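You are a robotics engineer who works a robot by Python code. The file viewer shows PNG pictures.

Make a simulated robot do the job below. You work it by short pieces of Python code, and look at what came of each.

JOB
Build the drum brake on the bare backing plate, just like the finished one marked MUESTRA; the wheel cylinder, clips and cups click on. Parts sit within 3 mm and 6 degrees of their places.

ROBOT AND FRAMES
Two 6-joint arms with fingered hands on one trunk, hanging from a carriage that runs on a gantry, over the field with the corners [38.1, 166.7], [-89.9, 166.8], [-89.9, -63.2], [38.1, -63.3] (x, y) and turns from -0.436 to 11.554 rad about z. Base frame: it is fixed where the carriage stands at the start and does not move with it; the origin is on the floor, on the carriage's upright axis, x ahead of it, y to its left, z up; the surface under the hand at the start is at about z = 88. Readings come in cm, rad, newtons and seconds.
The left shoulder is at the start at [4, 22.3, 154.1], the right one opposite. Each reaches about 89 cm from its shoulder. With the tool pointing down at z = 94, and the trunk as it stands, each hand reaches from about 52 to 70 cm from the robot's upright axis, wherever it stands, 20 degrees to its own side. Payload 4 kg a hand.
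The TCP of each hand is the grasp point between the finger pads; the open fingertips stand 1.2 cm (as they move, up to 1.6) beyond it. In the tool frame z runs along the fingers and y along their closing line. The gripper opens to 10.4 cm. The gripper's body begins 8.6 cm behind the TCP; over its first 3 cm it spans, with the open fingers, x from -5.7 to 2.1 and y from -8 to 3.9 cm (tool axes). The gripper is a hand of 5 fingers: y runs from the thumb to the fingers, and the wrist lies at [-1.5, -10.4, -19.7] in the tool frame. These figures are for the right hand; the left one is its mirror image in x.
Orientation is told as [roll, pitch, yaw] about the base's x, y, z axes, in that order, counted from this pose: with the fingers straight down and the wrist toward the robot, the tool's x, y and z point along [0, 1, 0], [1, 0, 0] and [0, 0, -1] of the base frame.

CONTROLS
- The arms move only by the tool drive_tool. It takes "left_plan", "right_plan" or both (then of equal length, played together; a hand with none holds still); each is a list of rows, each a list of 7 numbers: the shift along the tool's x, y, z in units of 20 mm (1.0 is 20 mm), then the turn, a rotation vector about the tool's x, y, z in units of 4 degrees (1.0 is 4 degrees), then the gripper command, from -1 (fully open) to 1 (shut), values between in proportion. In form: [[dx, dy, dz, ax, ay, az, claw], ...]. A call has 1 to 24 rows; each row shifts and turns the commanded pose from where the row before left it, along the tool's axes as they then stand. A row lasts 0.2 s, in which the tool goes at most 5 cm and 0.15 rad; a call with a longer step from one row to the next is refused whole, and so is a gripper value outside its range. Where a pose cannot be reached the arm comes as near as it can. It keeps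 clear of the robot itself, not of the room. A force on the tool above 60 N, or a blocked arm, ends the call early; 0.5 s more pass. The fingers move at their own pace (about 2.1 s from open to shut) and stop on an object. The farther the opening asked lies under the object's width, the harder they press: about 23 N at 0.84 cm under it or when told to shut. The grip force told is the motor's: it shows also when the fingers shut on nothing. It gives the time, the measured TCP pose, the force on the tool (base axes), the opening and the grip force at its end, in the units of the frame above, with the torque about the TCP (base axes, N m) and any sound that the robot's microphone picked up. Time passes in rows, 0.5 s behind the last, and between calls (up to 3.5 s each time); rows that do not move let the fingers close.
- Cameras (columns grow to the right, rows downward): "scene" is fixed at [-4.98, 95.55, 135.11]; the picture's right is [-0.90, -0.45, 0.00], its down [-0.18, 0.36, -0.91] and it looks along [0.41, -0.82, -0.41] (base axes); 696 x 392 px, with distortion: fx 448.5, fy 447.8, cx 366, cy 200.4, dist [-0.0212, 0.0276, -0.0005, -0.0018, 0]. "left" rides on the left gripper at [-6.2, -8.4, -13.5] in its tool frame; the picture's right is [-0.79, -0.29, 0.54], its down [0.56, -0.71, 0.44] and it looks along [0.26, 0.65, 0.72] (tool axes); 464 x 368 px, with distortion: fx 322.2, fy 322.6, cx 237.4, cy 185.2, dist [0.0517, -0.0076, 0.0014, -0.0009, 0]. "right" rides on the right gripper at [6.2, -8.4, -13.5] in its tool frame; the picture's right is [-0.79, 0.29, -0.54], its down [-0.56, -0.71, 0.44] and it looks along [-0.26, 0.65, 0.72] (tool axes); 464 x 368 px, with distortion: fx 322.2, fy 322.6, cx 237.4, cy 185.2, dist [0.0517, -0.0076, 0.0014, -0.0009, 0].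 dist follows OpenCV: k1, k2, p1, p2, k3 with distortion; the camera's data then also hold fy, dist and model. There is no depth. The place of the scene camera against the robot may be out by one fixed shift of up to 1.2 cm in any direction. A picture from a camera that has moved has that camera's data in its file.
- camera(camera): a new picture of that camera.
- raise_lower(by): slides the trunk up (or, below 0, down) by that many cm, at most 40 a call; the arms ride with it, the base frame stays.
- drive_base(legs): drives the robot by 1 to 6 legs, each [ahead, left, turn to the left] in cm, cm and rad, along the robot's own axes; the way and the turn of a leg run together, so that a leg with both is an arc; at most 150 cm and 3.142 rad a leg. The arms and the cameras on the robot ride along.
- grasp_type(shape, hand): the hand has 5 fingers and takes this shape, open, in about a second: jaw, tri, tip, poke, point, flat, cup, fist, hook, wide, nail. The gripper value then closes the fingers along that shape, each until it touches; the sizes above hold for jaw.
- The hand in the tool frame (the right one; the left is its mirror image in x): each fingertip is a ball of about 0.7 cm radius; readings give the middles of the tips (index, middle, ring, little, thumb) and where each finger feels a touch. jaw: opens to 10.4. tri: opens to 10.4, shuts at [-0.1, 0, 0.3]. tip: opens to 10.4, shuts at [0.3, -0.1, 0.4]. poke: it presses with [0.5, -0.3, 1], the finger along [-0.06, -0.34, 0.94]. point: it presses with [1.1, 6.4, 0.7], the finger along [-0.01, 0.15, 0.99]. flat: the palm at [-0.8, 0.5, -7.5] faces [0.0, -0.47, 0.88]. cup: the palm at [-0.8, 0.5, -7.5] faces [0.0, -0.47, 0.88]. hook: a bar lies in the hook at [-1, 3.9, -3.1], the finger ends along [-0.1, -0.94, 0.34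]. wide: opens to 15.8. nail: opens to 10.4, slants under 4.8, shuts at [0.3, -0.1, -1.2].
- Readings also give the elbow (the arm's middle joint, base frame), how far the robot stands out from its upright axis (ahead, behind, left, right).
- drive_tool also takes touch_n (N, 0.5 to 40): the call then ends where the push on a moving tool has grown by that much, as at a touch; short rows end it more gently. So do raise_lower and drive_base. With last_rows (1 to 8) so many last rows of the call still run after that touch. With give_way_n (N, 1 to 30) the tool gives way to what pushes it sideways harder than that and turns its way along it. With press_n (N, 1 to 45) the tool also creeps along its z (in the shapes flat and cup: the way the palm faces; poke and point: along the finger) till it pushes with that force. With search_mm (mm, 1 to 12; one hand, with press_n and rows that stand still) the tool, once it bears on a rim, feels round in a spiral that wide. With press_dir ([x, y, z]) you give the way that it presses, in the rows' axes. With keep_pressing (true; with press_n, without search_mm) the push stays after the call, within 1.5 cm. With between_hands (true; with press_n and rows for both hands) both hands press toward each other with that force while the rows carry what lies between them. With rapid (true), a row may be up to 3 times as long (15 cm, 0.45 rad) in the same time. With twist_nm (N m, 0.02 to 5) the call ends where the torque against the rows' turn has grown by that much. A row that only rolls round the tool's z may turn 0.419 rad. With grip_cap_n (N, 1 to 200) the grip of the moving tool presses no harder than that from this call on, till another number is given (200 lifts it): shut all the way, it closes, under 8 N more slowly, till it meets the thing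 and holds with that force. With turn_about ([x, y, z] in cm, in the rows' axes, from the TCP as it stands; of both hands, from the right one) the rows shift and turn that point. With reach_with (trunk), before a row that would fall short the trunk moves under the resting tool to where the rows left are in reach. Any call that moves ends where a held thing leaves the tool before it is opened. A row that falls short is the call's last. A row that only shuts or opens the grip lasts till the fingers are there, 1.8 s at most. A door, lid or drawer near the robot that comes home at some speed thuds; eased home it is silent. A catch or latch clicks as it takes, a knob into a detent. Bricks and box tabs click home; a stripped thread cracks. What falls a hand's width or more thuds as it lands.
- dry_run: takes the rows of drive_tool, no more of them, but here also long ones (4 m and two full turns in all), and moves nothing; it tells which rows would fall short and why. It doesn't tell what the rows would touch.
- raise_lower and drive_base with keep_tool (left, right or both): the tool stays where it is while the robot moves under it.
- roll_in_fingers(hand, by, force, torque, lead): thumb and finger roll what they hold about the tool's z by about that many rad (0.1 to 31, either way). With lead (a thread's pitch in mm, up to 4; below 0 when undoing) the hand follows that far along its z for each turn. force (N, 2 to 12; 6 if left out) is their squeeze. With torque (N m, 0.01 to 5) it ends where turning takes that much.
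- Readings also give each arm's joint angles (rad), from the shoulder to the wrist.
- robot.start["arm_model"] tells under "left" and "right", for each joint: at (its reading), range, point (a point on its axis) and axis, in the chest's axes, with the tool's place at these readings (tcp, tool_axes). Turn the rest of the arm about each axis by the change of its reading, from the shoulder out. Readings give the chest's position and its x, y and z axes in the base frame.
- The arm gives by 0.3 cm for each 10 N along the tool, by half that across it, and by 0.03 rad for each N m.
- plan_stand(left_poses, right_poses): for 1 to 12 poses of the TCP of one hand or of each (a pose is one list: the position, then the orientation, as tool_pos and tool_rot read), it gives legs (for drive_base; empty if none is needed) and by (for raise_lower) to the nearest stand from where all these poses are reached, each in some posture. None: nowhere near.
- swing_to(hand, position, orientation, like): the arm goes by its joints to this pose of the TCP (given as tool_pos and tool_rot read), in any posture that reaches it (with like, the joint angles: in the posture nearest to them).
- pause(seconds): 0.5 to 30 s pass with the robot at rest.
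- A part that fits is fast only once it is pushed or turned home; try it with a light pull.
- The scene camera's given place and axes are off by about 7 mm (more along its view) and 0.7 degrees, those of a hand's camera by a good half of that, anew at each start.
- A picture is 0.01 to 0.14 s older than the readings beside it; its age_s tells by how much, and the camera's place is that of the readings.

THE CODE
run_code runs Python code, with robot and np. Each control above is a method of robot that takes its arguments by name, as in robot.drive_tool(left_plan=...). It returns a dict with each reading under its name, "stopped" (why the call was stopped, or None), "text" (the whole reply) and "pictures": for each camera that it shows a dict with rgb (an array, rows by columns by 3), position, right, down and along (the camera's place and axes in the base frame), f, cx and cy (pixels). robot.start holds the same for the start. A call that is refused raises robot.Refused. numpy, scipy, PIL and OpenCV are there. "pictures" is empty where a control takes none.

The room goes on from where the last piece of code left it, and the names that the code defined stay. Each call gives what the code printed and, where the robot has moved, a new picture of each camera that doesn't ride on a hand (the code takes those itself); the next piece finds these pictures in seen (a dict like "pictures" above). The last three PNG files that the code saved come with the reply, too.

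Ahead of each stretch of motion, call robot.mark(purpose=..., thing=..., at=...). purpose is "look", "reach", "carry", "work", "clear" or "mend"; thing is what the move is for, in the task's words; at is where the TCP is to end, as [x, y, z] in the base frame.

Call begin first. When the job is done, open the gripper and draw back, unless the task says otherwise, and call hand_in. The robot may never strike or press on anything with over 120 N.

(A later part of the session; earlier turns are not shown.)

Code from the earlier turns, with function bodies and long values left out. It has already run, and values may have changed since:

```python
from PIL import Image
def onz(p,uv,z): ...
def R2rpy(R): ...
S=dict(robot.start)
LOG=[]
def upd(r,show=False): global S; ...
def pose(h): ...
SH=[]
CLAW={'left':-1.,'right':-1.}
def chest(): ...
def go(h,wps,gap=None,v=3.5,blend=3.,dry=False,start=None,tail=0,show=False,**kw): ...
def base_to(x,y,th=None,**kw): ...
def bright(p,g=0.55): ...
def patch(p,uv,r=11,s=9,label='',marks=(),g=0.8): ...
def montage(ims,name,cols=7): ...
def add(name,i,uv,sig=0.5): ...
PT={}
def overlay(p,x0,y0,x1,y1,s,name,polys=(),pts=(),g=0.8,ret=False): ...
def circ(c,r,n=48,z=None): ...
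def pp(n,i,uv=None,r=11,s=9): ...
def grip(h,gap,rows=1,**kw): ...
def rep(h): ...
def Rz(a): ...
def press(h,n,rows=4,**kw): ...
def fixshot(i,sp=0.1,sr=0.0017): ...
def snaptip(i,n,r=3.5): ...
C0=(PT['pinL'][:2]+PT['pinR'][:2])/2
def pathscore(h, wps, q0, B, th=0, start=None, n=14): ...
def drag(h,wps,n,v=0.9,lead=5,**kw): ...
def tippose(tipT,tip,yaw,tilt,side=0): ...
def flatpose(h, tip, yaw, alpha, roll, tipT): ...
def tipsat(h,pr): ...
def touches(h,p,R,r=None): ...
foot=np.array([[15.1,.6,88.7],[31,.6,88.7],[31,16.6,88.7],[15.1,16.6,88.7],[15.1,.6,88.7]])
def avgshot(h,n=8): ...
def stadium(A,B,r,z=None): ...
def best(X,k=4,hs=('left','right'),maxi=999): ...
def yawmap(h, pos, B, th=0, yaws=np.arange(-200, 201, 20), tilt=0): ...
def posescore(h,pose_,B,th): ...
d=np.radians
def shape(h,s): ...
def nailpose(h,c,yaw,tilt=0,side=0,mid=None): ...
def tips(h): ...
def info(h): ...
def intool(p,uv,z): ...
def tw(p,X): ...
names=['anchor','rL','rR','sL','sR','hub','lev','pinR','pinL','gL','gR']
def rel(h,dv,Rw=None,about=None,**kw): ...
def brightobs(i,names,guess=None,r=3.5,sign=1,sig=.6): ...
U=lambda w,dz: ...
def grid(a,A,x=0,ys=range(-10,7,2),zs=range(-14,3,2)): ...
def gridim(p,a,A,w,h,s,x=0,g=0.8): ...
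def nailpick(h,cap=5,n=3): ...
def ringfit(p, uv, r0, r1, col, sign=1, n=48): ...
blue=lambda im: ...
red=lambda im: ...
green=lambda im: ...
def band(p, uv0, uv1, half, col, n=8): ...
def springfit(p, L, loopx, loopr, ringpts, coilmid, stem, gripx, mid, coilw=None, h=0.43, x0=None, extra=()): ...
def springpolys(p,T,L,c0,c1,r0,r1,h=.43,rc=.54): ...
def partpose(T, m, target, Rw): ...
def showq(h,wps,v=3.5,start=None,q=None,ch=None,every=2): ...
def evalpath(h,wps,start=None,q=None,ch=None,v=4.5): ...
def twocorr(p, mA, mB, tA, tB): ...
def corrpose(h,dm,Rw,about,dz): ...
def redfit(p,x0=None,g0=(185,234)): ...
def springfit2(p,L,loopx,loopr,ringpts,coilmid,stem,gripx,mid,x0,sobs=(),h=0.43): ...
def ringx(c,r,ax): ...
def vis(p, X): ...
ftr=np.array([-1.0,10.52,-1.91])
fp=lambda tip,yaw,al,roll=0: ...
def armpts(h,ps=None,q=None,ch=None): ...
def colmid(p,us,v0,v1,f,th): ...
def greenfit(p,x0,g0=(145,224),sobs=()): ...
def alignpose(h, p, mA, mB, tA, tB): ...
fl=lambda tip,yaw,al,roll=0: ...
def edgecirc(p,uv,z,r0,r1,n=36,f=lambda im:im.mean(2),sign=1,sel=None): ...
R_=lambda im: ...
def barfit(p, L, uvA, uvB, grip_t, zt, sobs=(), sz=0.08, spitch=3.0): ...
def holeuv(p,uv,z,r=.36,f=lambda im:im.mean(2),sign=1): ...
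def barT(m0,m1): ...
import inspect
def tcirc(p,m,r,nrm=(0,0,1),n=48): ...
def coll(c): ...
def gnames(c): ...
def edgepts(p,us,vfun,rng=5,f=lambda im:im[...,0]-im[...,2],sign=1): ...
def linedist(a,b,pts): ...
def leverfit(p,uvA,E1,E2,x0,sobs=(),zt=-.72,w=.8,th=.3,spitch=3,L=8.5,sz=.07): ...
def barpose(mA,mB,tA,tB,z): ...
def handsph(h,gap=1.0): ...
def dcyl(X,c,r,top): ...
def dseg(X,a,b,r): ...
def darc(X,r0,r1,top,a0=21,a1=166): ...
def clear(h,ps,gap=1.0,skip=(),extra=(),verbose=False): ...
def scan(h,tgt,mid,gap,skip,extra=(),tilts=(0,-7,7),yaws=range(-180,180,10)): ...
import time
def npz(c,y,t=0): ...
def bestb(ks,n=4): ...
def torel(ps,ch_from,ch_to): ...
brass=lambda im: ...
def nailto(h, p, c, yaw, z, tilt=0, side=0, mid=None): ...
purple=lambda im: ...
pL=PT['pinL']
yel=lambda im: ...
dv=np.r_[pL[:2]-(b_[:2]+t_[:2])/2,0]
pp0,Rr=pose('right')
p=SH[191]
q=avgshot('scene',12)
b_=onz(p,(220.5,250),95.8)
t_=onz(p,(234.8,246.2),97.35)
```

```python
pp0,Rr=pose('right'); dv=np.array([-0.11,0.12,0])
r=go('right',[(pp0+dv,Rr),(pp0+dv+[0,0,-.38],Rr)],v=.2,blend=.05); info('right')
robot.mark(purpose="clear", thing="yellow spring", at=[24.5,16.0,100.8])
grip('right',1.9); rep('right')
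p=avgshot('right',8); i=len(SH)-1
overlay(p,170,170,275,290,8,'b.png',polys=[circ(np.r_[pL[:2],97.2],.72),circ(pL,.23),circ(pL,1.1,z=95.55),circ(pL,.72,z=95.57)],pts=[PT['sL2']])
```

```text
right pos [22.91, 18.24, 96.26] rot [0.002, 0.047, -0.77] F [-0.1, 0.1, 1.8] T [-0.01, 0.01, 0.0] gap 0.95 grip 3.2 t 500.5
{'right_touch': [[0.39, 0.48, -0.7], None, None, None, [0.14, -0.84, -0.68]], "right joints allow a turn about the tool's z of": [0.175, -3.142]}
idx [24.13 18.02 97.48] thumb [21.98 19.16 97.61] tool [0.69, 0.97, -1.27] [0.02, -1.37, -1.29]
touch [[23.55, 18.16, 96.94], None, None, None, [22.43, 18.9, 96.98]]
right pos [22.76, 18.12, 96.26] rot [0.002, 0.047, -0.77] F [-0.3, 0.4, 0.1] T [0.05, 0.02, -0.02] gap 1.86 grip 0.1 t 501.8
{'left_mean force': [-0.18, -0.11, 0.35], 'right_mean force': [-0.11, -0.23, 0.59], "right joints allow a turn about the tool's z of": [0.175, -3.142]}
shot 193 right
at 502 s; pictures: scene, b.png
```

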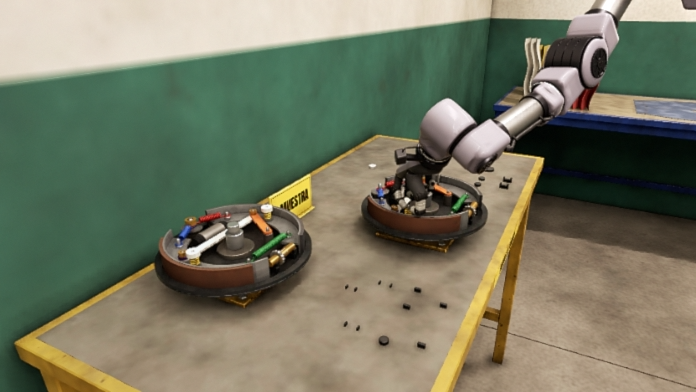

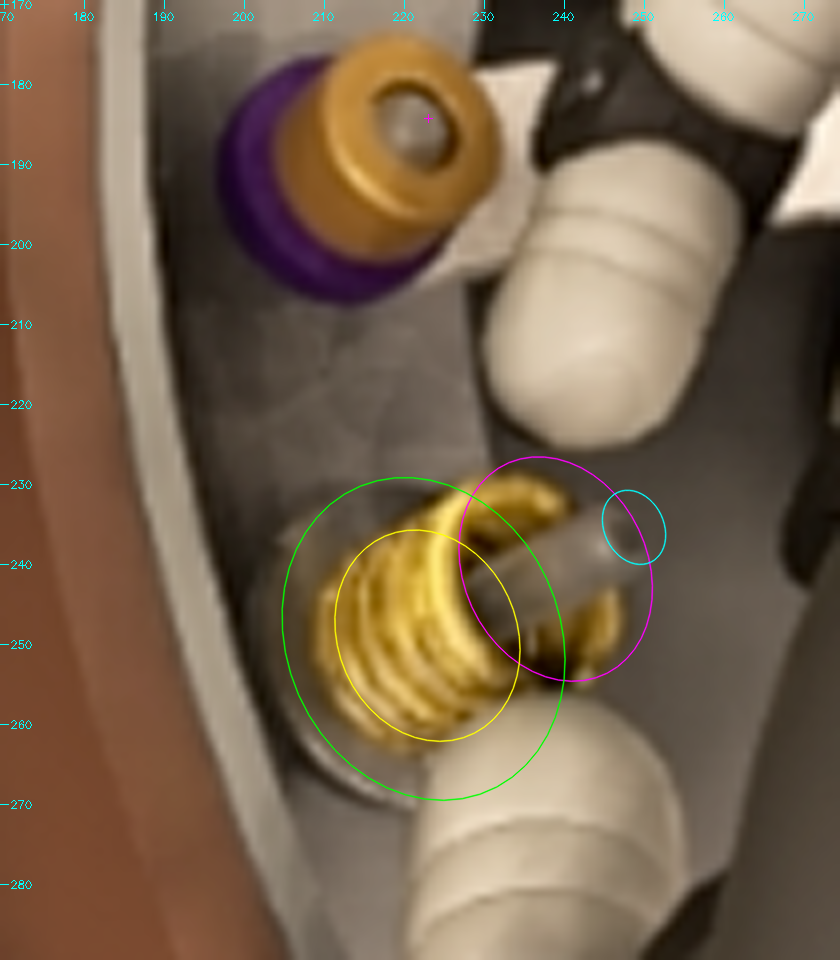

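```python
def clearplate(h,ps,gap):
    sp=handsph(h,gap); sx=1 if h=='right' else -1
    extra=np.array([[sx*.9,y_,z_,1.5] for y_ in (-5,-2,1,2.5) for z_ in (-9,-11,-13)]+[[sx*6.2,-8.4,-13.5,2.5],[sx*6.2,-9.5,-15,3]])
    sp=np.vstack([sp,extra]); X=ps[0]+sp[:,:3]@ps[1].T
    R_=np.hypot(X[:,0]-C0[0],X[:,1]-C0[1])
    def box(r,z0,z1):
        D=np.c_[R_-r,np.maximum(z0-X[:,2],X[:,2]-z1)]; return np.where(D.max(1)>0,np.linalg.norm(np.clip(D,0,None),axis=1),D.max(1))
    dd=np.minimum(box(14.05,92.5,93.7),box(12.95,93,97.3))-sp[:,3]; k=dd.argmin()
    return round(float(dd[k]),2),sp[k].round(1).tolist(),round(float((X[10:,2]-sp[10:,3]).min()-88.07),2)
cup1=np.array([36.72,4.1,88.92]); mc=np.array([.38,-.22,-1.22])
for y in (55,65,71,80):
    for sd in (8,12,16):
        pk=nailpose('right',[cup1[0],cup1[1],88.8],y,side=sd,mid=mc)
        print(y,sd,clearplate('right',pk,3.4),round(float(posescore('right',pk,chest()[0][None],1.009)[0]),2))
for y in (0,20,40,55,71):
    hv=nailpose('right',np.r_[pL[:2],97.9],y,side=12,mid=mc); print(y,clear('right',hv,2,['pinL']),round(float(posescore('right',hv,chest()[0][None],1.009)[0]),2))
```

```text
55 8 (-0.63, [0.2, -4.2, -5.8, 1.3], -0.02) 0.53
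55 12 (-0.33, [0.2, -4.2, -5.0, 1.2], -0.05) 0.43
55 16 (-0.08, [0.2, -4.2, -5.0, 1.2], -0.08) 0.29
65 8 (0.04, [0.2, -4.1, -6.5, 1.4], -0.02) 0.35
65 12 (0.34, [0.2, -4.2, -5.0, 1.2], -0.05) 0.0
65 16 (0.6, [0.2, -4.2, -5.0, 1.2], -0.08) -1.0
71 8 (-0.02, [1.0, 3.7, -5.6, 1.0], -0.02) 0.07
71 12 (0.28, [1.0, 3.7, -5.6, 1.0], -0.05) -1.0
71 16 (0.52, [0.9, 4.1, -4.6, 1.0], -0.08) -1.0
80 8 (-0.63, [1.0, 3.7, -5.6, 1.0], -0.02) -1.0
80 12 (-0.33, [1.0, 3.7, -5.6, 1.0], -0.05) -1.0
80 16 (-0.11, [0.9, 4.1, -4.6, 1.0], -0.08) -1.0
0 (np.float64(0.45058675781554136), 'sL') 0.3
20 (np.float64(0.5116102355428497), 'rim') 0.37
40 (np.float64(0.41097461873912133), 'rim') 0.45
55 (np.float64(0.36744369237869534), 'rim') 0.52
71 (np.float64(0.3649830677191759), 'rim') 0.58
at 502 s; pictures: none, as the robot has not moved
```

```python
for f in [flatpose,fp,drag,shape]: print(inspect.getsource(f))
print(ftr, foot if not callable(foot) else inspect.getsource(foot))
# flat-hand readings from the earlier drags
for k,l in enumerate(LOG):
    for h in ('left','right'):
        if l.get(h+'_shape')=='flat' and l.get(h+'_touch') and k>0:
            print(k,h,round(l['time_s'],1),l[h+'_tool_pos'],np.degrees(l[h+'_tool_rot']).round(0).tolist(),l[h+'_wrist_force'],l[h+'_touch'])
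ks=[k for k,l in enumerate(LOG) if l.get('left_shape')=='flat' or l.get('right_shape')=='flat']; l=LOG[ks[0]]; print(l['left_fingertips'],l['right_fingertips'])
print([(p_['i'],p_['h']) for p_ in SH if p_['h']!='scene' and abs(p_['tips'][1][1]-10.5)<1.2])
```

```text
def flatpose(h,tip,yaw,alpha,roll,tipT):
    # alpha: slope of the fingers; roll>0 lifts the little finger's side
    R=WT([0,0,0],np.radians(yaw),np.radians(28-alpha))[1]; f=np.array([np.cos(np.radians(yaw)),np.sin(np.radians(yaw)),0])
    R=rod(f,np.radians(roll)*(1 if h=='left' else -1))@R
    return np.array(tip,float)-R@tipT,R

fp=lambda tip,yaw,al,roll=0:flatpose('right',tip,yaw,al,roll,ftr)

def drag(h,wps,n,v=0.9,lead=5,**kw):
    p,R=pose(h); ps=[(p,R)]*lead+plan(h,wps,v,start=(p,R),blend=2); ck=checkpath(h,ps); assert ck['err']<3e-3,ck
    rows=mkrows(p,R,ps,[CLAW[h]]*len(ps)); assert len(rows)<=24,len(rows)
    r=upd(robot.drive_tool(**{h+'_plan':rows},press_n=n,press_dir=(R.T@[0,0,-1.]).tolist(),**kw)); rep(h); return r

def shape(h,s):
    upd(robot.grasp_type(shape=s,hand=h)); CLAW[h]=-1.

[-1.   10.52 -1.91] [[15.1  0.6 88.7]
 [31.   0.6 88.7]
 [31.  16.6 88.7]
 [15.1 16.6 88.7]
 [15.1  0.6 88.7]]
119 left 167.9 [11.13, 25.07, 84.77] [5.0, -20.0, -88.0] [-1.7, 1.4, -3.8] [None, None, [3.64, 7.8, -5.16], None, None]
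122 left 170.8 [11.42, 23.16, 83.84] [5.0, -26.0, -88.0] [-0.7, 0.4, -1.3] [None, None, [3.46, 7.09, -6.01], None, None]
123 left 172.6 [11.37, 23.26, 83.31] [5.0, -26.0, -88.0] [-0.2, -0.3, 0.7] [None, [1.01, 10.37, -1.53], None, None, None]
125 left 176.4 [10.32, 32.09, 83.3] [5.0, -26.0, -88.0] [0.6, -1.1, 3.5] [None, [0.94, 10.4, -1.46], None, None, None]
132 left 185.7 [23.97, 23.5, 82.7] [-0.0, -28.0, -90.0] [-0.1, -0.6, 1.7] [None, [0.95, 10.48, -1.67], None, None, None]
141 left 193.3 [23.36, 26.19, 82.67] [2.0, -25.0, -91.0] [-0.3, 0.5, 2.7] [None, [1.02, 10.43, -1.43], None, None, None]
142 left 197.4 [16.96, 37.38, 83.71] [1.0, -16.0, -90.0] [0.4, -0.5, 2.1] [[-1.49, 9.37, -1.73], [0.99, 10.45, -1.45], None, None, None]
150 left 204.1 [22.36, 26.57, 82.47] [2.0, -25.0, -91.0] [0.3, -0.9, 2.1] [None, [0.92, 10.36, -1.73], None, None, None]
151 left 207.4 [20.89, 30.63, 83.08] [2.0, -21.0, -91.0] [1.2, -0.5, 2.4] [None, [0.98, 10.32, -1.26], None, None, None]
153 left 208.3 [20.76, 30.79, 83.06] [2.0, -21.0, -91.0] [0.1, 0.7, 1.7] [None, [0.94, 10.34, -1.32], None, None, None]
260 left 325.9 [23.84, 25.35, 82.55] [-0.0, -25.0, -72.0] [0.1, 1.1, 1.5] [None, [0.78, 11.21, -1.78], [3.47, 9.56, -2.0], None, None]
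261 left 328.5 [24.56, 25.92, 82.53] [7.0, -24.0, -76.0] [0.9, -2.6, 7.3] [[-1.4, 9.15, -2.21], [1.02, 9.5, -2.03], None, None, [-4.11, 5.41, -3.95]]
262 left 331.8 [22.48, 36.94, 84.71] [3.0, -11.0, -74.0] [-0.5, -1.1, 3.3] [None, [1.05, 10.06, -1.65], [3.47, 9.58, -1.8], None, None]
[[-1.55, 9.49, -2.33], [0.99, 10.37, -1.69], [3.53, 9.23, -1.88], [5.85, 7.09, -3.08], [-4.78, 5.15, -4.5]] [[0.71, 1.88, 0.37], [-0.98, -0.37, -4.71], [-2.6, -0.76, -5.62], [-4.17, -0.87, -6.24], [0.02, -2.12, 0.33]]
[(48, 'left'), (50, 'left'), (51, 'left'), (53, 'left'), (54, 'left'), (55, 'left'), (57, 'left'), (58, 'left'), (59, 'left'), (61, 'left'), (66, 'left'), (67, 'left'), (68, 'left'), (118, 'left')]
at 502 s; pictures: none, as the robot has not moved
```

```python
ims=[bright(SH[k],0.8) for k in (53,57,61,118)]
Image.fromarray(np.vstack([np.hstack(ims[:2]),np.hstack(ims[2:])])).save('a.png')
sc=[p_['i'] for p_ in SH if p_['h']=='scene' and 46<p_['i']<122]; print(sc)
ims=[overlay(SH[k],310,190,490,310,3,'',ret=True) for k in sc[:4]]
while len(ims)<4: ims.append(ims[0]*0)
Image.fromarray(np.vstack([np.hstack(ims[:2]),np.hstack(ims[2:])])).save('b.png')
# everything in the flat hand, in table terms (alpha=0): forward, height relative to the middle tip
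Rf=flatpose('right',[0,0,0],0,0,0,ftr)[1]
for nm,v_ in dict(idx=(1.55,9.49,-2.33),ring=(-3.53,9.23,-1.88),little=(-5.85,7.09,-3.08),thumb=(4.78,5.15,-4.5),ringtouch=(-3.46,7.09,-6.01),rt2=(-3.64,7.8,-5.16),palm=(-.8,.5,-7.5),cam=(6.2,-8.4,-13.5),wrist=(-1.5,-10.4,-19.7),thumbtouch=(4.11,5.41,-3.95)).items(): print(nm,(Rf@(np.array(v_)-ftr)).round(1))
```

```text
[47, 49, 52, 56, 60, 62, 64, 65, 69, 74, 83, 89, 92, 94, 96, 98, 100, 102, 104, 106, 109, 111, 113, 115, 117, 121]
idx [-1.1  2.6 -0.1]
ring [-1.1 -2.5 -0.6]
little [-3.6 -4.8 -0.6]
thumb [-6.   5.8 -0.2]
ringtouch [-5.  -2.5  2. ]
rt2 [-3.9 -2.6  1.6]
palm [-11.5   0.2   0.2]
cam [-22.1   7.2   1.4]
wrist [-26.8  -0.5   5.9]
thumbtouch [-5.5  5.1 -0.6]
at 502 s; pictures: a.png, b.png
```

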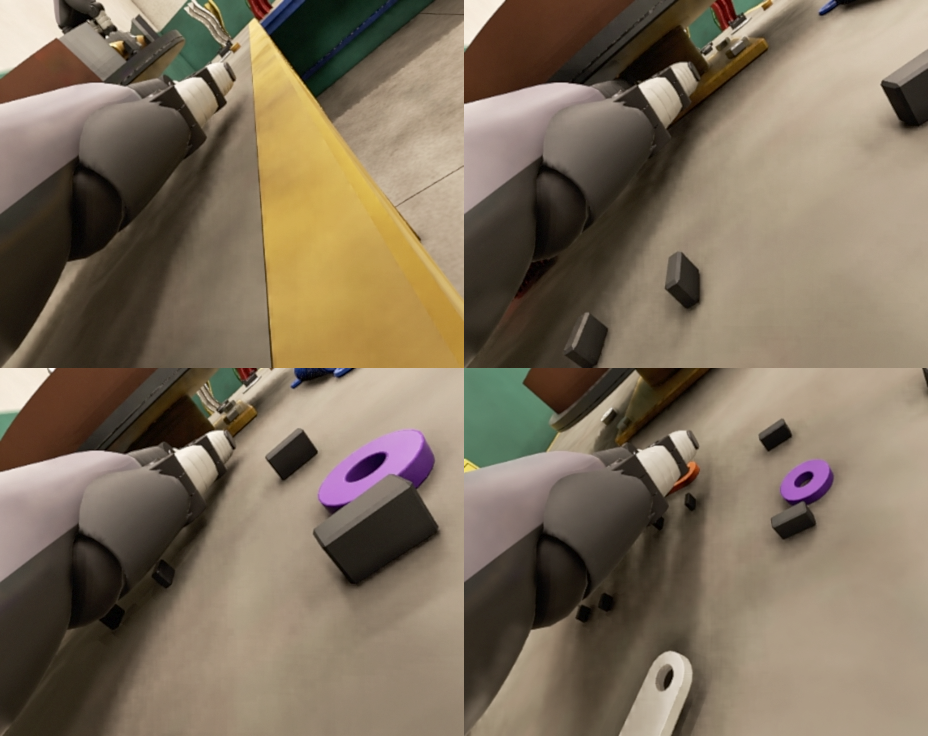

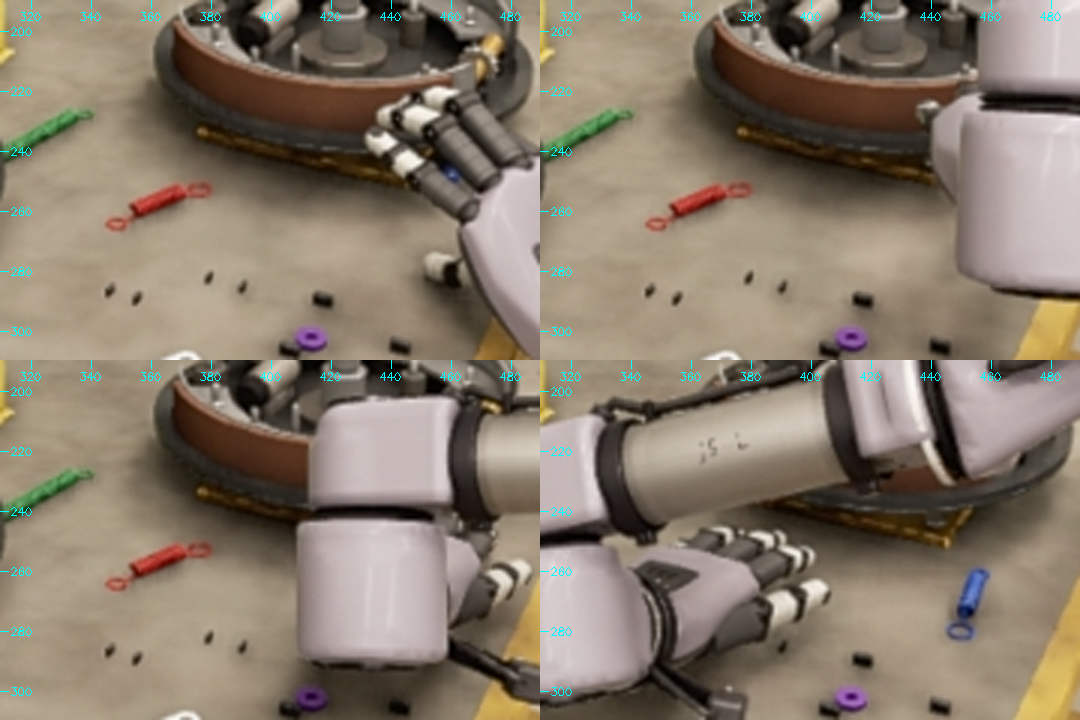

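```python
t0=time.time()
cA=np.array([20.87,-2.3,89.5]); cW=np.array([28.1,5.35,89.6])
xs=np.arange(-32,22,4.); ys=np.arange(-44,22,4.); Bs=np.array([[x_,y_,149.1] for x_ in xs for y_ in ys])
def u2(a): return np.array([np.cos(d(a)),np.sin(d(a)),0])
groups={
 'cup1':[[nailpose('right',[cup1[0],cup1[1],88.8],68,side=12,mid=mc)]],
 'cupL':[[nailpose('right',np.r_[pL[:2],97.9],y,side=12,mid=mc)] for y in (30,65)],
 'dragA':[[fp(cA,y,16),fp(cA-9*u2(y),y,16)] for y in (65,80,100)],
 'pickA':[[npz([19.5,-10.3,88.8],y)] for y in (-30,0,30)],
 'anch':[[npz([33.8,8.85,97.2],y)] for y in (-25,0,170)],
 'dragW':[[fp(cW,y,1),fp(cW+11*u2(-35),y-10,4)] for y in (135,150)],
 'pickW':[[npz([39,-6,88.8],y)] for y in (-20,20,60)],
 'pinR':[[npz([23,-.9,97],30,-7)],[npz([23,-.9,97],-30,7)],[npz([23,-.9,97],145,-7)]],
 'y2':[[npz([30.5,-48.7,89.2],y)] for y in (-30,0,30)],
 'cup2':[[npz([51.1,-23.2,88.8],y)] for y in (-30,0,30)]}
RES={}
for thd in (35,50,65,80):
    RES[thd]={k:np.max([np.min([posescore('right',p_,Bs,d(thd)) for p_ in alt],0) for alt in alts],0) for k,alts in groups.items()}
keys=list(groups); print(time.time()-t0)
for ks in (['cup1','cupL','dragA','pickA','anch'],['cup1','cupL','dragA'],['dragA','dragW'],['dragW','pickW','pinR','y2','cup2'],['dragW','pickW','pinR'],['pickA','anch','pickW','pinR','y2','cup2'],['dragW']):
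    print(ks); bestb(ks,3)
```

```text
27.605948448181152
['cup1', 'cupL', 'dragA', 'pickA', 'anch']
(0.53, [-28.0, -20.0], 65, {'cup1': 0.56, 'cupL': 0.57, 'dragA': 0.53, 'pickA': 0.62, 'anch': 0.57, 'dragW': -1.0, 'pickW': 0.86, 'pinR': 0.64, 'y2': -1.0, 'cup2': -1.0})
(0.52, [-28.0, -4.0], 50, {'cup1': 0.63, 'cupL': 0.53, 'dragA': 0.65, 'pickA': 0.6, 'anch': 0.52, 'dragW': -1.0, 'pickW': 0.87, 'pinR': 0.55, 'y2': -1.0, 'cup2': 0.36})
(0.45, [-28.0, -8.0], 50, {'cup1': 0.59, 'cupL': 0.45, 'dragA': 0.73, 'pickA': 0.62, 'anch': 0.45, 'dragW': -1.0, 'pickW': 0.8, 'pinR': 0.59, 'y2': -1.0, 'cup2': -1.0})
['cup1', 'cupL', 'dragA']
(0.53, [-28.0, -4.0], 50, {'cup1': 0.63, 'cupL': 0.53, 'dragA': 0.65, 'pickA': 0.6, 'anch': 0.52, 'dragW': -1.0, 'pickW': 0.87, 'pinR': 0.55, 'y2': -1.0, 'cup2': 0.36})
(0.53, [-28.0, -20.0], 65, {'cup1': 0.56, 'cupL': 0.57, 'dragA': 0.53, 'pickA': 0.62, 'anch': 0.57, 'dragW': -1.0, 'pickW': 0.86, 'pinR': 0.64, 'y2': -1.0, 'cup2': -1.0})
(0.45, [-28.0, -8.0], 50, {'cup1': 0.59, 'cupL': 0.45, 'dragA': 0.73, 'pickA': 0.62, 'anch': 0.45, 'dragW': -1.0, 'pickW': 0.8, 'pinR': 0.59, 'y2': -1.0, 'cup2': -1.0})
['dragA', 'dragW']
(0.4, [-4.0, -20.0], 50, {'cup1': 0.31, 'cupL': -1.0, 'dragA': 0.4, 'pickA': -1.0, 'anch': 0.11, 'dragW': 0.57, 'pickW': 0.37, 'pinR': -1.0, 'y2': -1.0, 'cup2': 0.73})
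(0.37, [-4.0, -28.0], 65, {'cup1': 0.43, 'cupL': -1.0, 'dragA': 0.37, 'pickA': -1.0, 'anch': 0.21, 'dragW': 0.59, 'pickW': 0.46, 'pinR': 0.17, 'y2': -1.0, 'cup2': 0.7})
(0.36, [-4.0, -4.0], 35, {'cup1': 0.39, 'cupL': -1.0, 'dragA': 0.38, 'pickA': 0.06, 'anch': -1.0, 'dragW': 0.36, 'pickW': 0.54, 'pinR': 0.04, 'y2': -1.0, 'cup2': 0.8})
['dragW', 'pickW', 'pinR', 'y2', 'cup2']
(-1.0, [-32.0, -44.0], 35, {'cup1': -1.0, 'cupL': -1.0, 'dragA': -1.0, 'pickA': -1.0, 'anch': -1.0, 'dragW': -1.0, 'pickW': -1.0, 'pinR': -1.0, 'y2': 0.68, 'cup2': -1.0})
(-1.0, [-32.0, -40.0], 35, {'cup1': -1.0, 'cupL': -1.0, 'dragA': 0.23, 'pickA': 0.06, 'anch': -1.0, 'dragW': -1.0, 'pickW': -1.0, 'pinR': -1.0, 'y2': 0.76, 'cup2': -1.0})
(-1.0, [-32.0, -44.0], 50, {'cup1': -1.0, 'cupL': -1.0, 'dragA': 0.38, 'pickA': 0.2, 'anch': -1.0, 'dragW': -1.0, 'pickW': -1.0, 'pinR': 0.11, 'y2': 0.86, 'cup2': -1.0})
['dragW', 'pickW', 'pinR']
(0.48, [-8.0, -28.0], 80, {'cup1': 0.77, 'cupL': 0.31, 'dragA': 0.2, 'pickA': 0.1, 'anch': 0.34, 'dragW': 0.5, 'pickW': 0.64, 'pinR': 0.48, 'y2': -1.0, 'cup2': -1.0})
(0.45, [-4.0, -28.0], 80, {'cup1': 0.67, 'cupL': 0.2, 'dragA': 0.19, 'pickA': -1.0, 'anch': 0.31, 'dragW': 0.64, 'pickW': 0.62, 'pinR': 0.45, 'y2': -1.0, 'cup2': 0.54})
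(0.36, [-8.0, -16.0], 65, {'cup1': 0.7, 'cupL': 0.09, 'dragA': -1.0, 'pickA': 0.11, 'anch': 0.15, 'dragW': 0.49, 'pickW': 0.61, 'pinR': 0.36, 'y2': -1.0, 'cup2': 0.58})
['pickA', 'anch', 'pickW', 'pinR', 'y2', 'cup2']
(0.31, [-24.0, -36.0], 65, {'cup1': -1.0, 'cupL': 0.35, 'dragA': 0.63, 'pickA': 0.31, 'anch': 0.37, 'dragW': -1.0, 'pickW': 0.72, 'pinR': 0.41, 'y2': 0.37, 'cup2': 0.78})
(0.26, [-24.0, -16.0], 50, {'cup1': 0.67, 'cupL': 0.26, 'dragA': 0.71, 'pickA': 0.39, 'anch': 0.28, 'dragW': -1.0, 'pickW': 0.78, 'pinR': 0.3, 'y2': 0.26, 'cup2': 0.86})
(0.25, [-20.0, 4.0], 35, {'cup1': 0.73, 'cupL': 0.24, 'dragA': 0.41, 'pickA': 0.48, 'anch': 0.25, 'dragW': -1.0, 'pickW': 0.89, 'pinR': 0.44, 'y2': 0.32, 'cup2': 0.8})
['dragW']
(0.79, [0.0, -16.0], 65, {'cup1': 0.49, 'cupL': -1.0, 'dragA': 0.11, 'pickA': -1.0, 'anch': 0.1, 'dragW': 0.79, 'pickW': 0.53, 'pinR': 0.14, 'y2': -1.0, 'cup2': 0.49})
(0.77, [4.0, -24.0], 80, {'cup1': 0.47, 'cupL': -1.0, 'dragA': 0.1, 'pickA': -1.0, 'anch': 0.29, 'dragW': 0.77, 'pickW': 0.45, 'pinR': 0.14, 'y2': -1.0, 'cup2': 0.4})
(0.75, [0.0, -20.0], 65, {'cup1': 0.43, 'cupL': -1.0, 'dragA': 0.18, 'pickA': -1.0, 'anch': 0.11, 'dragW': 0.75, 'pickW': 0.47, 'pinR': 0.09, 'y2': -1.0, 'cup2': 0.59})
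at 502 s; pictures: none, as the robot has not moved
```

```python
chB=(np.array([-26,-13,149.05]),Rz(d(54))); c,H=chest()
pkC=nailpose('right',[cup1[0],cup1[1],88.8],68,side=12,mid=mc); outw=u2(-19)
pre=(pkC[0]+outw*4.5+[0,0,12.5],pkC[1])
rpre=torel(pre,chB,(c,H)); print(pre[0],rpre[0],np.degrees(R2rpy(rpre[1])))
pp0,Rr=pose('right')
wps=[(pp0+[0,0,3.2],Rr),(pp0+[2,-2,5],Rr),rpre]
w,q_,dq=evalpath('right',wps); print(w,q_,dq); 
print(evalpath('right',[(pkC[0]+outw*1.6+[0,0,4],pkC[1]),pkC],start=pre,q=q_,ch=chB))
for t in np.linspace(0,1,6): print(clearplate('right',(pre[0]*(1-t)+t*(pkC[0]+outw*1.6+[0,0,4]),pkC[1]),3.4)[0],clearplate('right',(pkC[0]+(1-t)*(outw*1.6+[0,0,4]),pkC[1]),3.4)[0])
```

```text
[ 41.16669537   2.79470376 100.02765348] [33.88264641  4.48741328 99.99765348] [12.          0.         71.77050499]
0.2581133422098923 [ 0.23154285  0.60872122  0.          1.36284494  1.01890904 -1.09713282 -0.3849964 ] 0.19146495192420585
(np.float64(0.6979411714482087), array([ 0.27962252,  0.4135164 ,  0.        ,  1.01501485,  0.97699278, -0.88786838, -0.65707315]), np.float64(0.09883142593209215))
6.5 1.3
5.17 1.05
4.16 1.1
3.33 0.98
2.0 0.77
1.3 0.47
at 502 s; pictures: none, as the robot has not moved
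```

```python
robot.mark(purpose="reach", thing="cup", at=list(map(float,pkC[0])))
r=go('right',wps[:1],v=1.8); 
r=go('right',wps[1:],gap=3.3,v=4.0); rep('right')
r=base_to(-26,-13,d(54)); print(r.get('stopped'),S['robot x, y, heading']); rep('right')
hv=(pkC[0]+outw*1.6+[0,0,4],pkC[1])
r=go('right',[hv],v=2.2); info('right')
p=avgshot('right',8); i=len(SH)-1
overlay(p,0,0,464,368,2,'a.png',polys=[circ(cup1,1.1),circ(np.r_[C0[:2],92.55],14,n=120)],pts=[PT[n] for n in names]); print(p['rp']-p['tp'])
```

```text
right pos [33.85, 4.38, 99.88] rot [0.213, 0.006, 1.254] F [-1.0, -0.6, 0.5] T [-0.03, 0.02, 0.03] gap 3.3 grip 0.1 t 506.8
{"right joints allow a turn about the tool's z of": [2.618, -0.698]}
None [-26.12, -12.79, 0.942]
right pos [41.14, 2.77, 99.95] rot [0.212, 0.007, 1.187] F [-0.7, 0.0, -0.2] T [-0.01, 0.01, 0.0] gap 3.3 grip 0.0 t 508.0
right pos [38.5, 3.88, 91.38] rot [0.209, -0.003, 1.187] F [-0.8, -0.1, -0.3] T [-0.03, -0.02, 0.03] gap 3.3 grip 0.1 t 509.8
{"right joints allow a turn about the tool's z of": [2.269, -0.524]}
idx [38.85  6.17 92.8 ] thumb [37.84  1.43 92.71] tool [0.81, 2.26, -1.27] [-0.02, -2.52, -1.37]
shot 194 right
[ 0.07596278 -0.04136127 -0.25386806]
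at 510 s; pictures: scene, a.png
```

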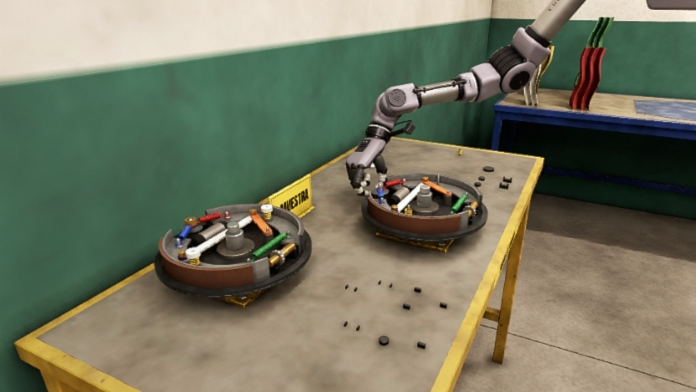

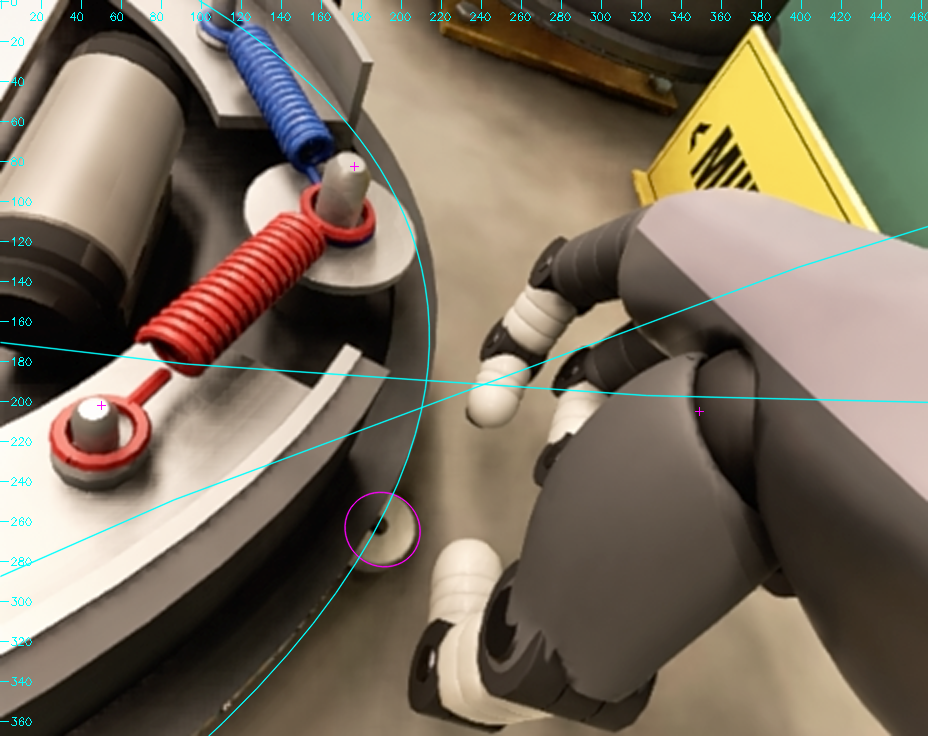

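```python
p=SH[194]
montage([pp('anchor',194,r=16,s=8),pp('rR',194,r=16,s=8),patch(p,(190,263),r=22,s=6,g=.6)[:264,:264]],'b.png',cols=3)
add('anchor',194,(175,80),1.); add('rR',194,(47.5,202.5),1.); fixshot(194,sp=.15)
c2=onz(p,(189.3,262.7),88.9); print(c2)
pk=nailto('right',p,c2,68,89.1,side=12,mid=mc); print(pk[0],clearplate('right',nailpose('right',np.r_[c2[:2],88.8],68,side=12,mid=mc),3.3))
r=go('right',[pk],v=1.0,touch_n=2.5); info('right')
p=avgshot('right',8); i=len(SH)-1
overlay(p,150,150,330,330,5,'a.png',polys=[circ(c2,1.1),tcirc(p,mc+[0,0,.15],1.1)],g=.65)
```

```text
DP [ 0.07  0.05 -0.1 ] [-0.02  0.01 -0.04] [ 0.8  1.3 -0.5 -0.9]
[36.66878561  4.15149107 88.9       ]
[36.8679589   4.22027954 87.82765348] (0.41, [1.0, 3.7, -5.6, 1.0], -0.05)
right pos [36.73, 4.11, 87.89] rot [0.209, -0.003, 1.187] F [0.5, 0.3, 0.1] T [0.02, 0.03, 0.02] gap 3.3 grip 0.1 t 511.9
{"right joints allow a turn about the tool's z of": [2.094, -0.349]}
idx [37.08  6.4  89.31] thumb [36.07  1.66 89.22] tool [0.81, 2.26, -1.27] [-0.02, -2.52, -1.37]
shot 195 right
at 512 s; pictures: scene, b.png, a.png
```

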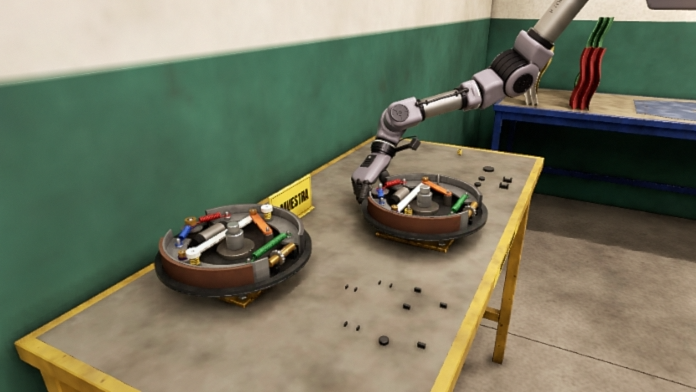

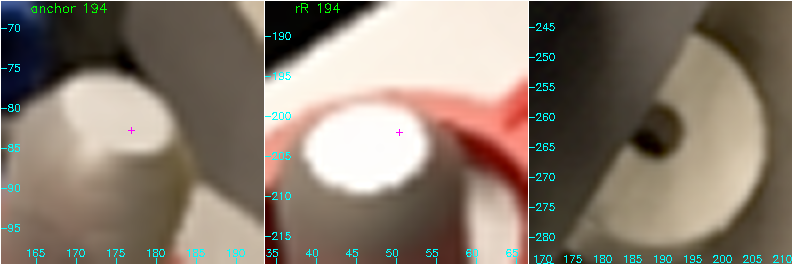

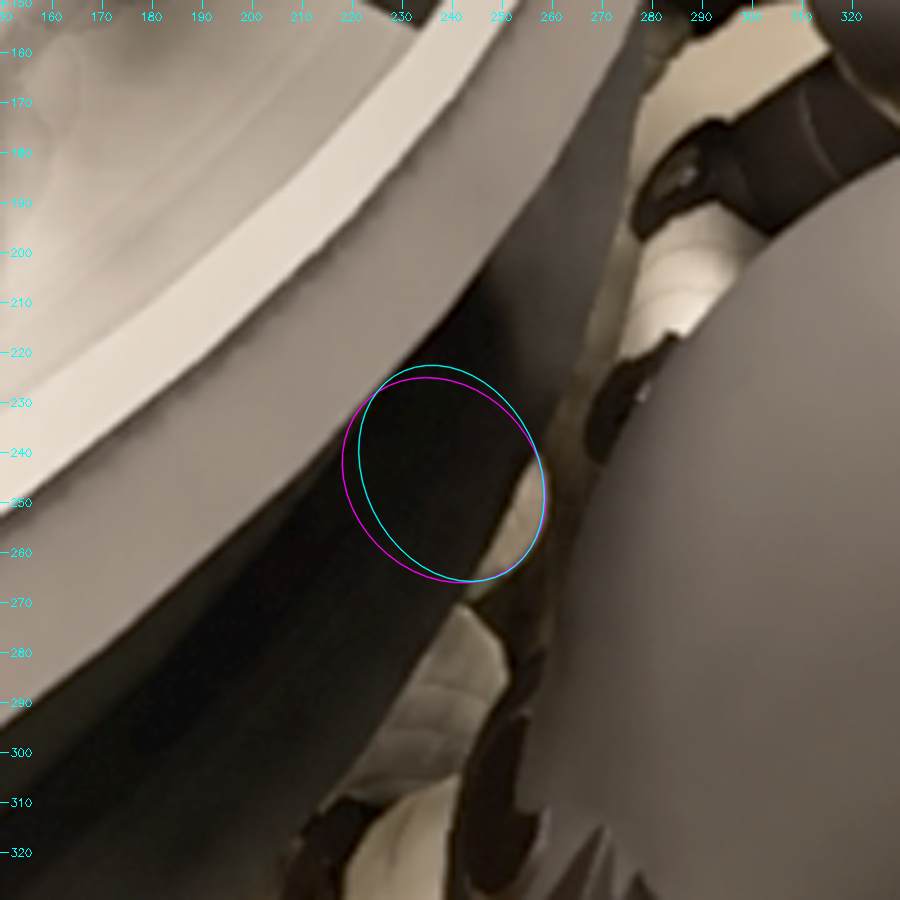

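```python
def nailpick2(h,cap=6,n=3):
    pd=(pose(h)[1].T@[0,0,-1.]).tolist()
    press(h,n,rows=5,press_dir=pd); CLAW[h]=1.
    upd(robot.drive_tool(**{h+'_plan':[[0,0,0,0,0,0,1.]]*4},press_n=n,press_dir=pd,grip_cap_n=cap)); info(h)
nailpick2('right',7)
robot.mark(purpose="carry", thing="cup", at=[23.2,18.4,96.7])
pp0,Rr=pose('right')
go('right',[(pp0+[0,0,.8],Rr),(pp0+outw*3.2+[0,0,3.5],Rr)],v=0.9,blend=.8); info('right')
p=avgshot('right',8); i=len(SH)-1
overlay(p,195,200,285,290,9,'a.png',g=.7)
```

```text
right pos [36.81, 4.2, 87.46] rot [0.209, -0.003, 1.187] F [-0.4, -0.6, 4.4] T [-0.05, -0.03, 0.0] gap 3.3 grip 0.0 t 513.2
{'left_mean force': [0.08, 0.28, -0.01], 'right_mean force': [-0.08, -0.3, 0.79], 'right_touch': [[0.36, 1.86, -0.52], None, None, None, [-0.39, -2.11, -0.66]], "right joints allow a turn about the tool's z of": [2.094, -0.349]}
right pos [36.81, 4.18, 87.41] rot [0.209, -0.001, 1.187] F [-0.5, 0.8, 1.0] T [0.0, 0.01, -0.01] gap 1.84 grip 4.5 t 514.5
{'left_mean force': [-0.12, -0.23, 0.18], 'right_mean force': [-0.22, -0.88, 3.09], 'right_touch': [[0.52, 0.84, -1.21], None, None, None, [0.07, -1.43, -1.34]], "right joints allow a turn about the tool's z of": [2.094, -0.349]}
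idx [36.93  5.51 88.81] thumb [36.31  2.26 88.8 ] tool [0.67, 1.28, -1.29] [0.04, -1.97, -1.41]
touch [[36.89, 5.05, 88.7], None, None, None, [36.47, 2.77, 88.73]]
right pos [39.76, 3.18, 91.04] rot [0.209, -0.003, 1.187] F [0.8, -0.6, 0.1] T [-0.02, -0.01, 0.01] gap 1.61 grip 3.1 t 516.9
{'right_touch': [[0.53, 0.78, -1.22], None, None, None, [0.11, -1.34, -1.26]], "right joints allow a turn about the tool's z of": [2.269, -0.349]}
idx [39.87  4.52 92.38] thumb [39.34  1.28 92.32] tool [0.67, 1.29, -1.22] [-0.05, -1.92, -1.32]
touch [[39.8, 4.0, 92.35], None, None, None, [39.4, 1.88, 92.29]]
shot 196 right
at 517 s; pictures: scene, a.png
```

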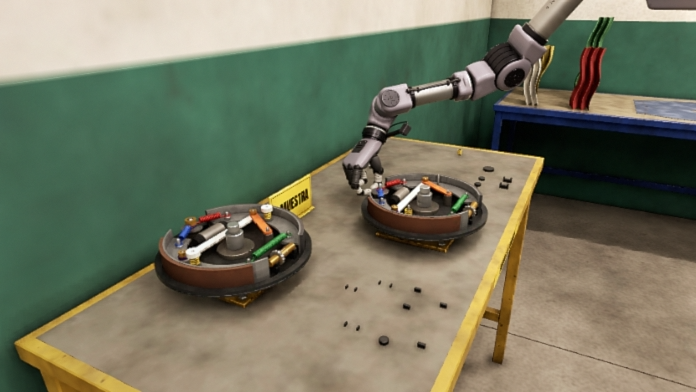

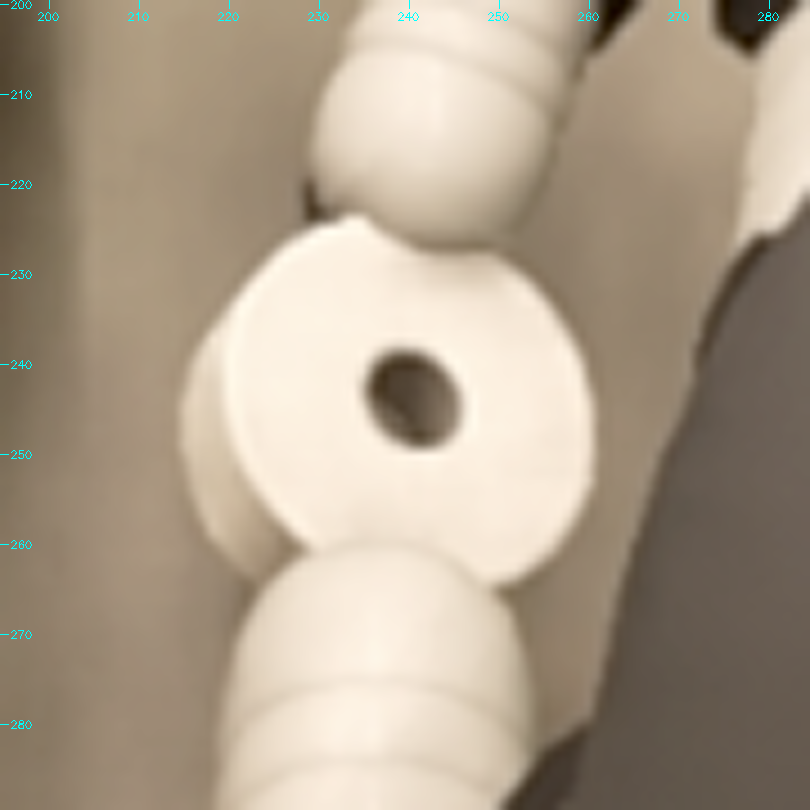

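```python
p=SH[196]; ax_=p['tR'].T@[0,0,-1.]
m=intool(p,(240.3,243.7),-1.3); mbot=m+.78*ax_; print(m,mbot)
overlay(p,205,210,275,280,8,'b.png',polys=[tcirc(p,m,1.1,ax_),tcirc(p,m,.28,ax_),tcirc(p,mbot,1.1,ax_)],g=1)
hov=nailpose('right',pL+[0,0,1.0],62,side=12,mid=mbot); print(hov[0])
pp0,Rr=pose('right')
wps=[(pp0+[0.5,0.5,8.5],Rr),(hov[0]+[3,-2,2.0],hov[1]),U(hov,1.0),hov]
print(evalpath('right',wps))
r=go('right',wps,v=2.8,blend=2.5); info('right')
p=avgshot('right',8); i=len(SH)-1
print(tw(p,mbot),p['rp']-p['tp'])
overlay(p,0,0,464,368,2,'a.png',pts=[PT[n] for n in names],polys=[tcirc(p,m,1.1,ax_),circ(pL,.72,z=97.2),circ(pL,1.1,z=95.55)])
```

```text
[ 0.48190457 -0.38530958 -1.3       ] [ 0.31919515 -0.38681179 -0.53716097]
[23.40476094 18.75891802 98.47805902]
(np.float64(0.3997847710838363), array([ 0.202282  , -0.00164523,  0.        ,  1.56787439,  0.2730138 , -1.15166743, -0.10026145]), np.float64(0.14246205237916854))
right pos [23.52, 18.72, 98.35] rot [0.212, 0.001, 1.083] F [0.2, 0.0, -0.6] T [-0.02, -0.04, 0.0] gap 1.61 grip 2.8 t 520.2
{'right_touch': [[0.59, 0.82, -1.17], None, None, None, [0.23, -1.38, -1.22]], "right joints allow a turn about the tool's z of": [0.698, -1.745]}
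idx [23.77 20.05 99.68] thumb [22.91 16.87 99.63] tool [0.67, 1.29, -1.22] [-0.05, -1.92, -1.32]
touch [[23.61, 19.6, 99.62], None, None, None, [22.9, 17.49, 99.59]]
shot 197 right
[23.20970738 18.52885088 98.99506342] [-0.04738103 -0.05748347 -0.05320008]
at 520 s; pictures: scene, b.png, a.png
```

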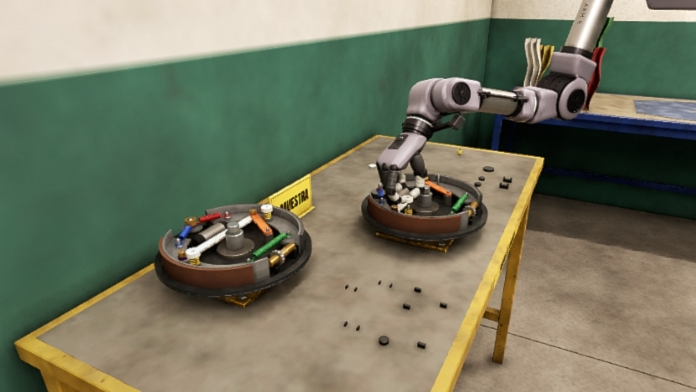

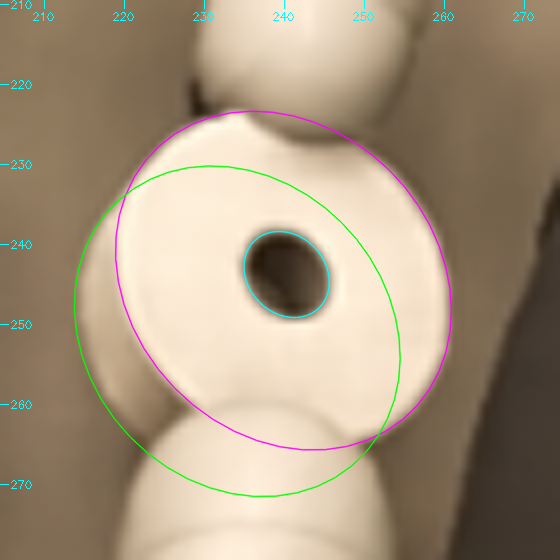

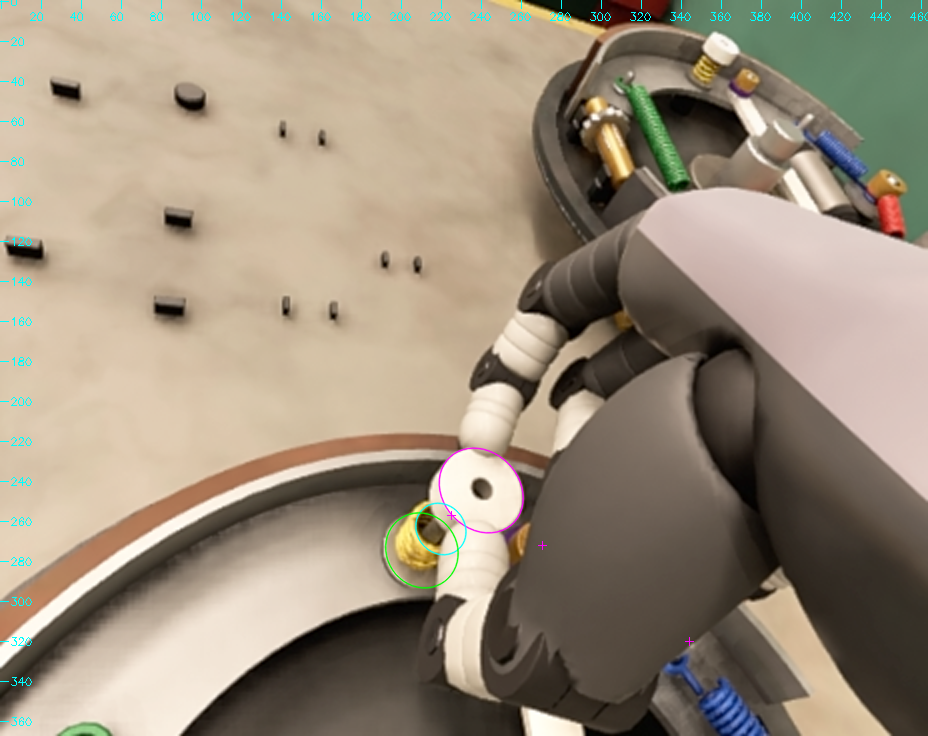

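```python
p=SH[197]
overlay(p,180,215,275,300,11,'a.png',polys=[tcirc(p,m,1.1,ax_),circ(pL,.72,z=97.2),circ(pL,1.1,z=95.55),circ(pL,.23,z=97.0),circ(pL,.23),tcirc(p,mbot,1.1,ax_)],g=.85)
overlay(p,180,215,275,300,11,'b.png',g=.85)
q=avgshot('scene',12); overlay(q,385,185,431,222,16,'c.png',polys=[circ(tw(p,mbot),1.1)],pts=[PT['pinL'],PT['sL2']],g=1.1)
```

```text
shot 198 scene
at 520 s; pictures: a.png, b.png, c.png
```

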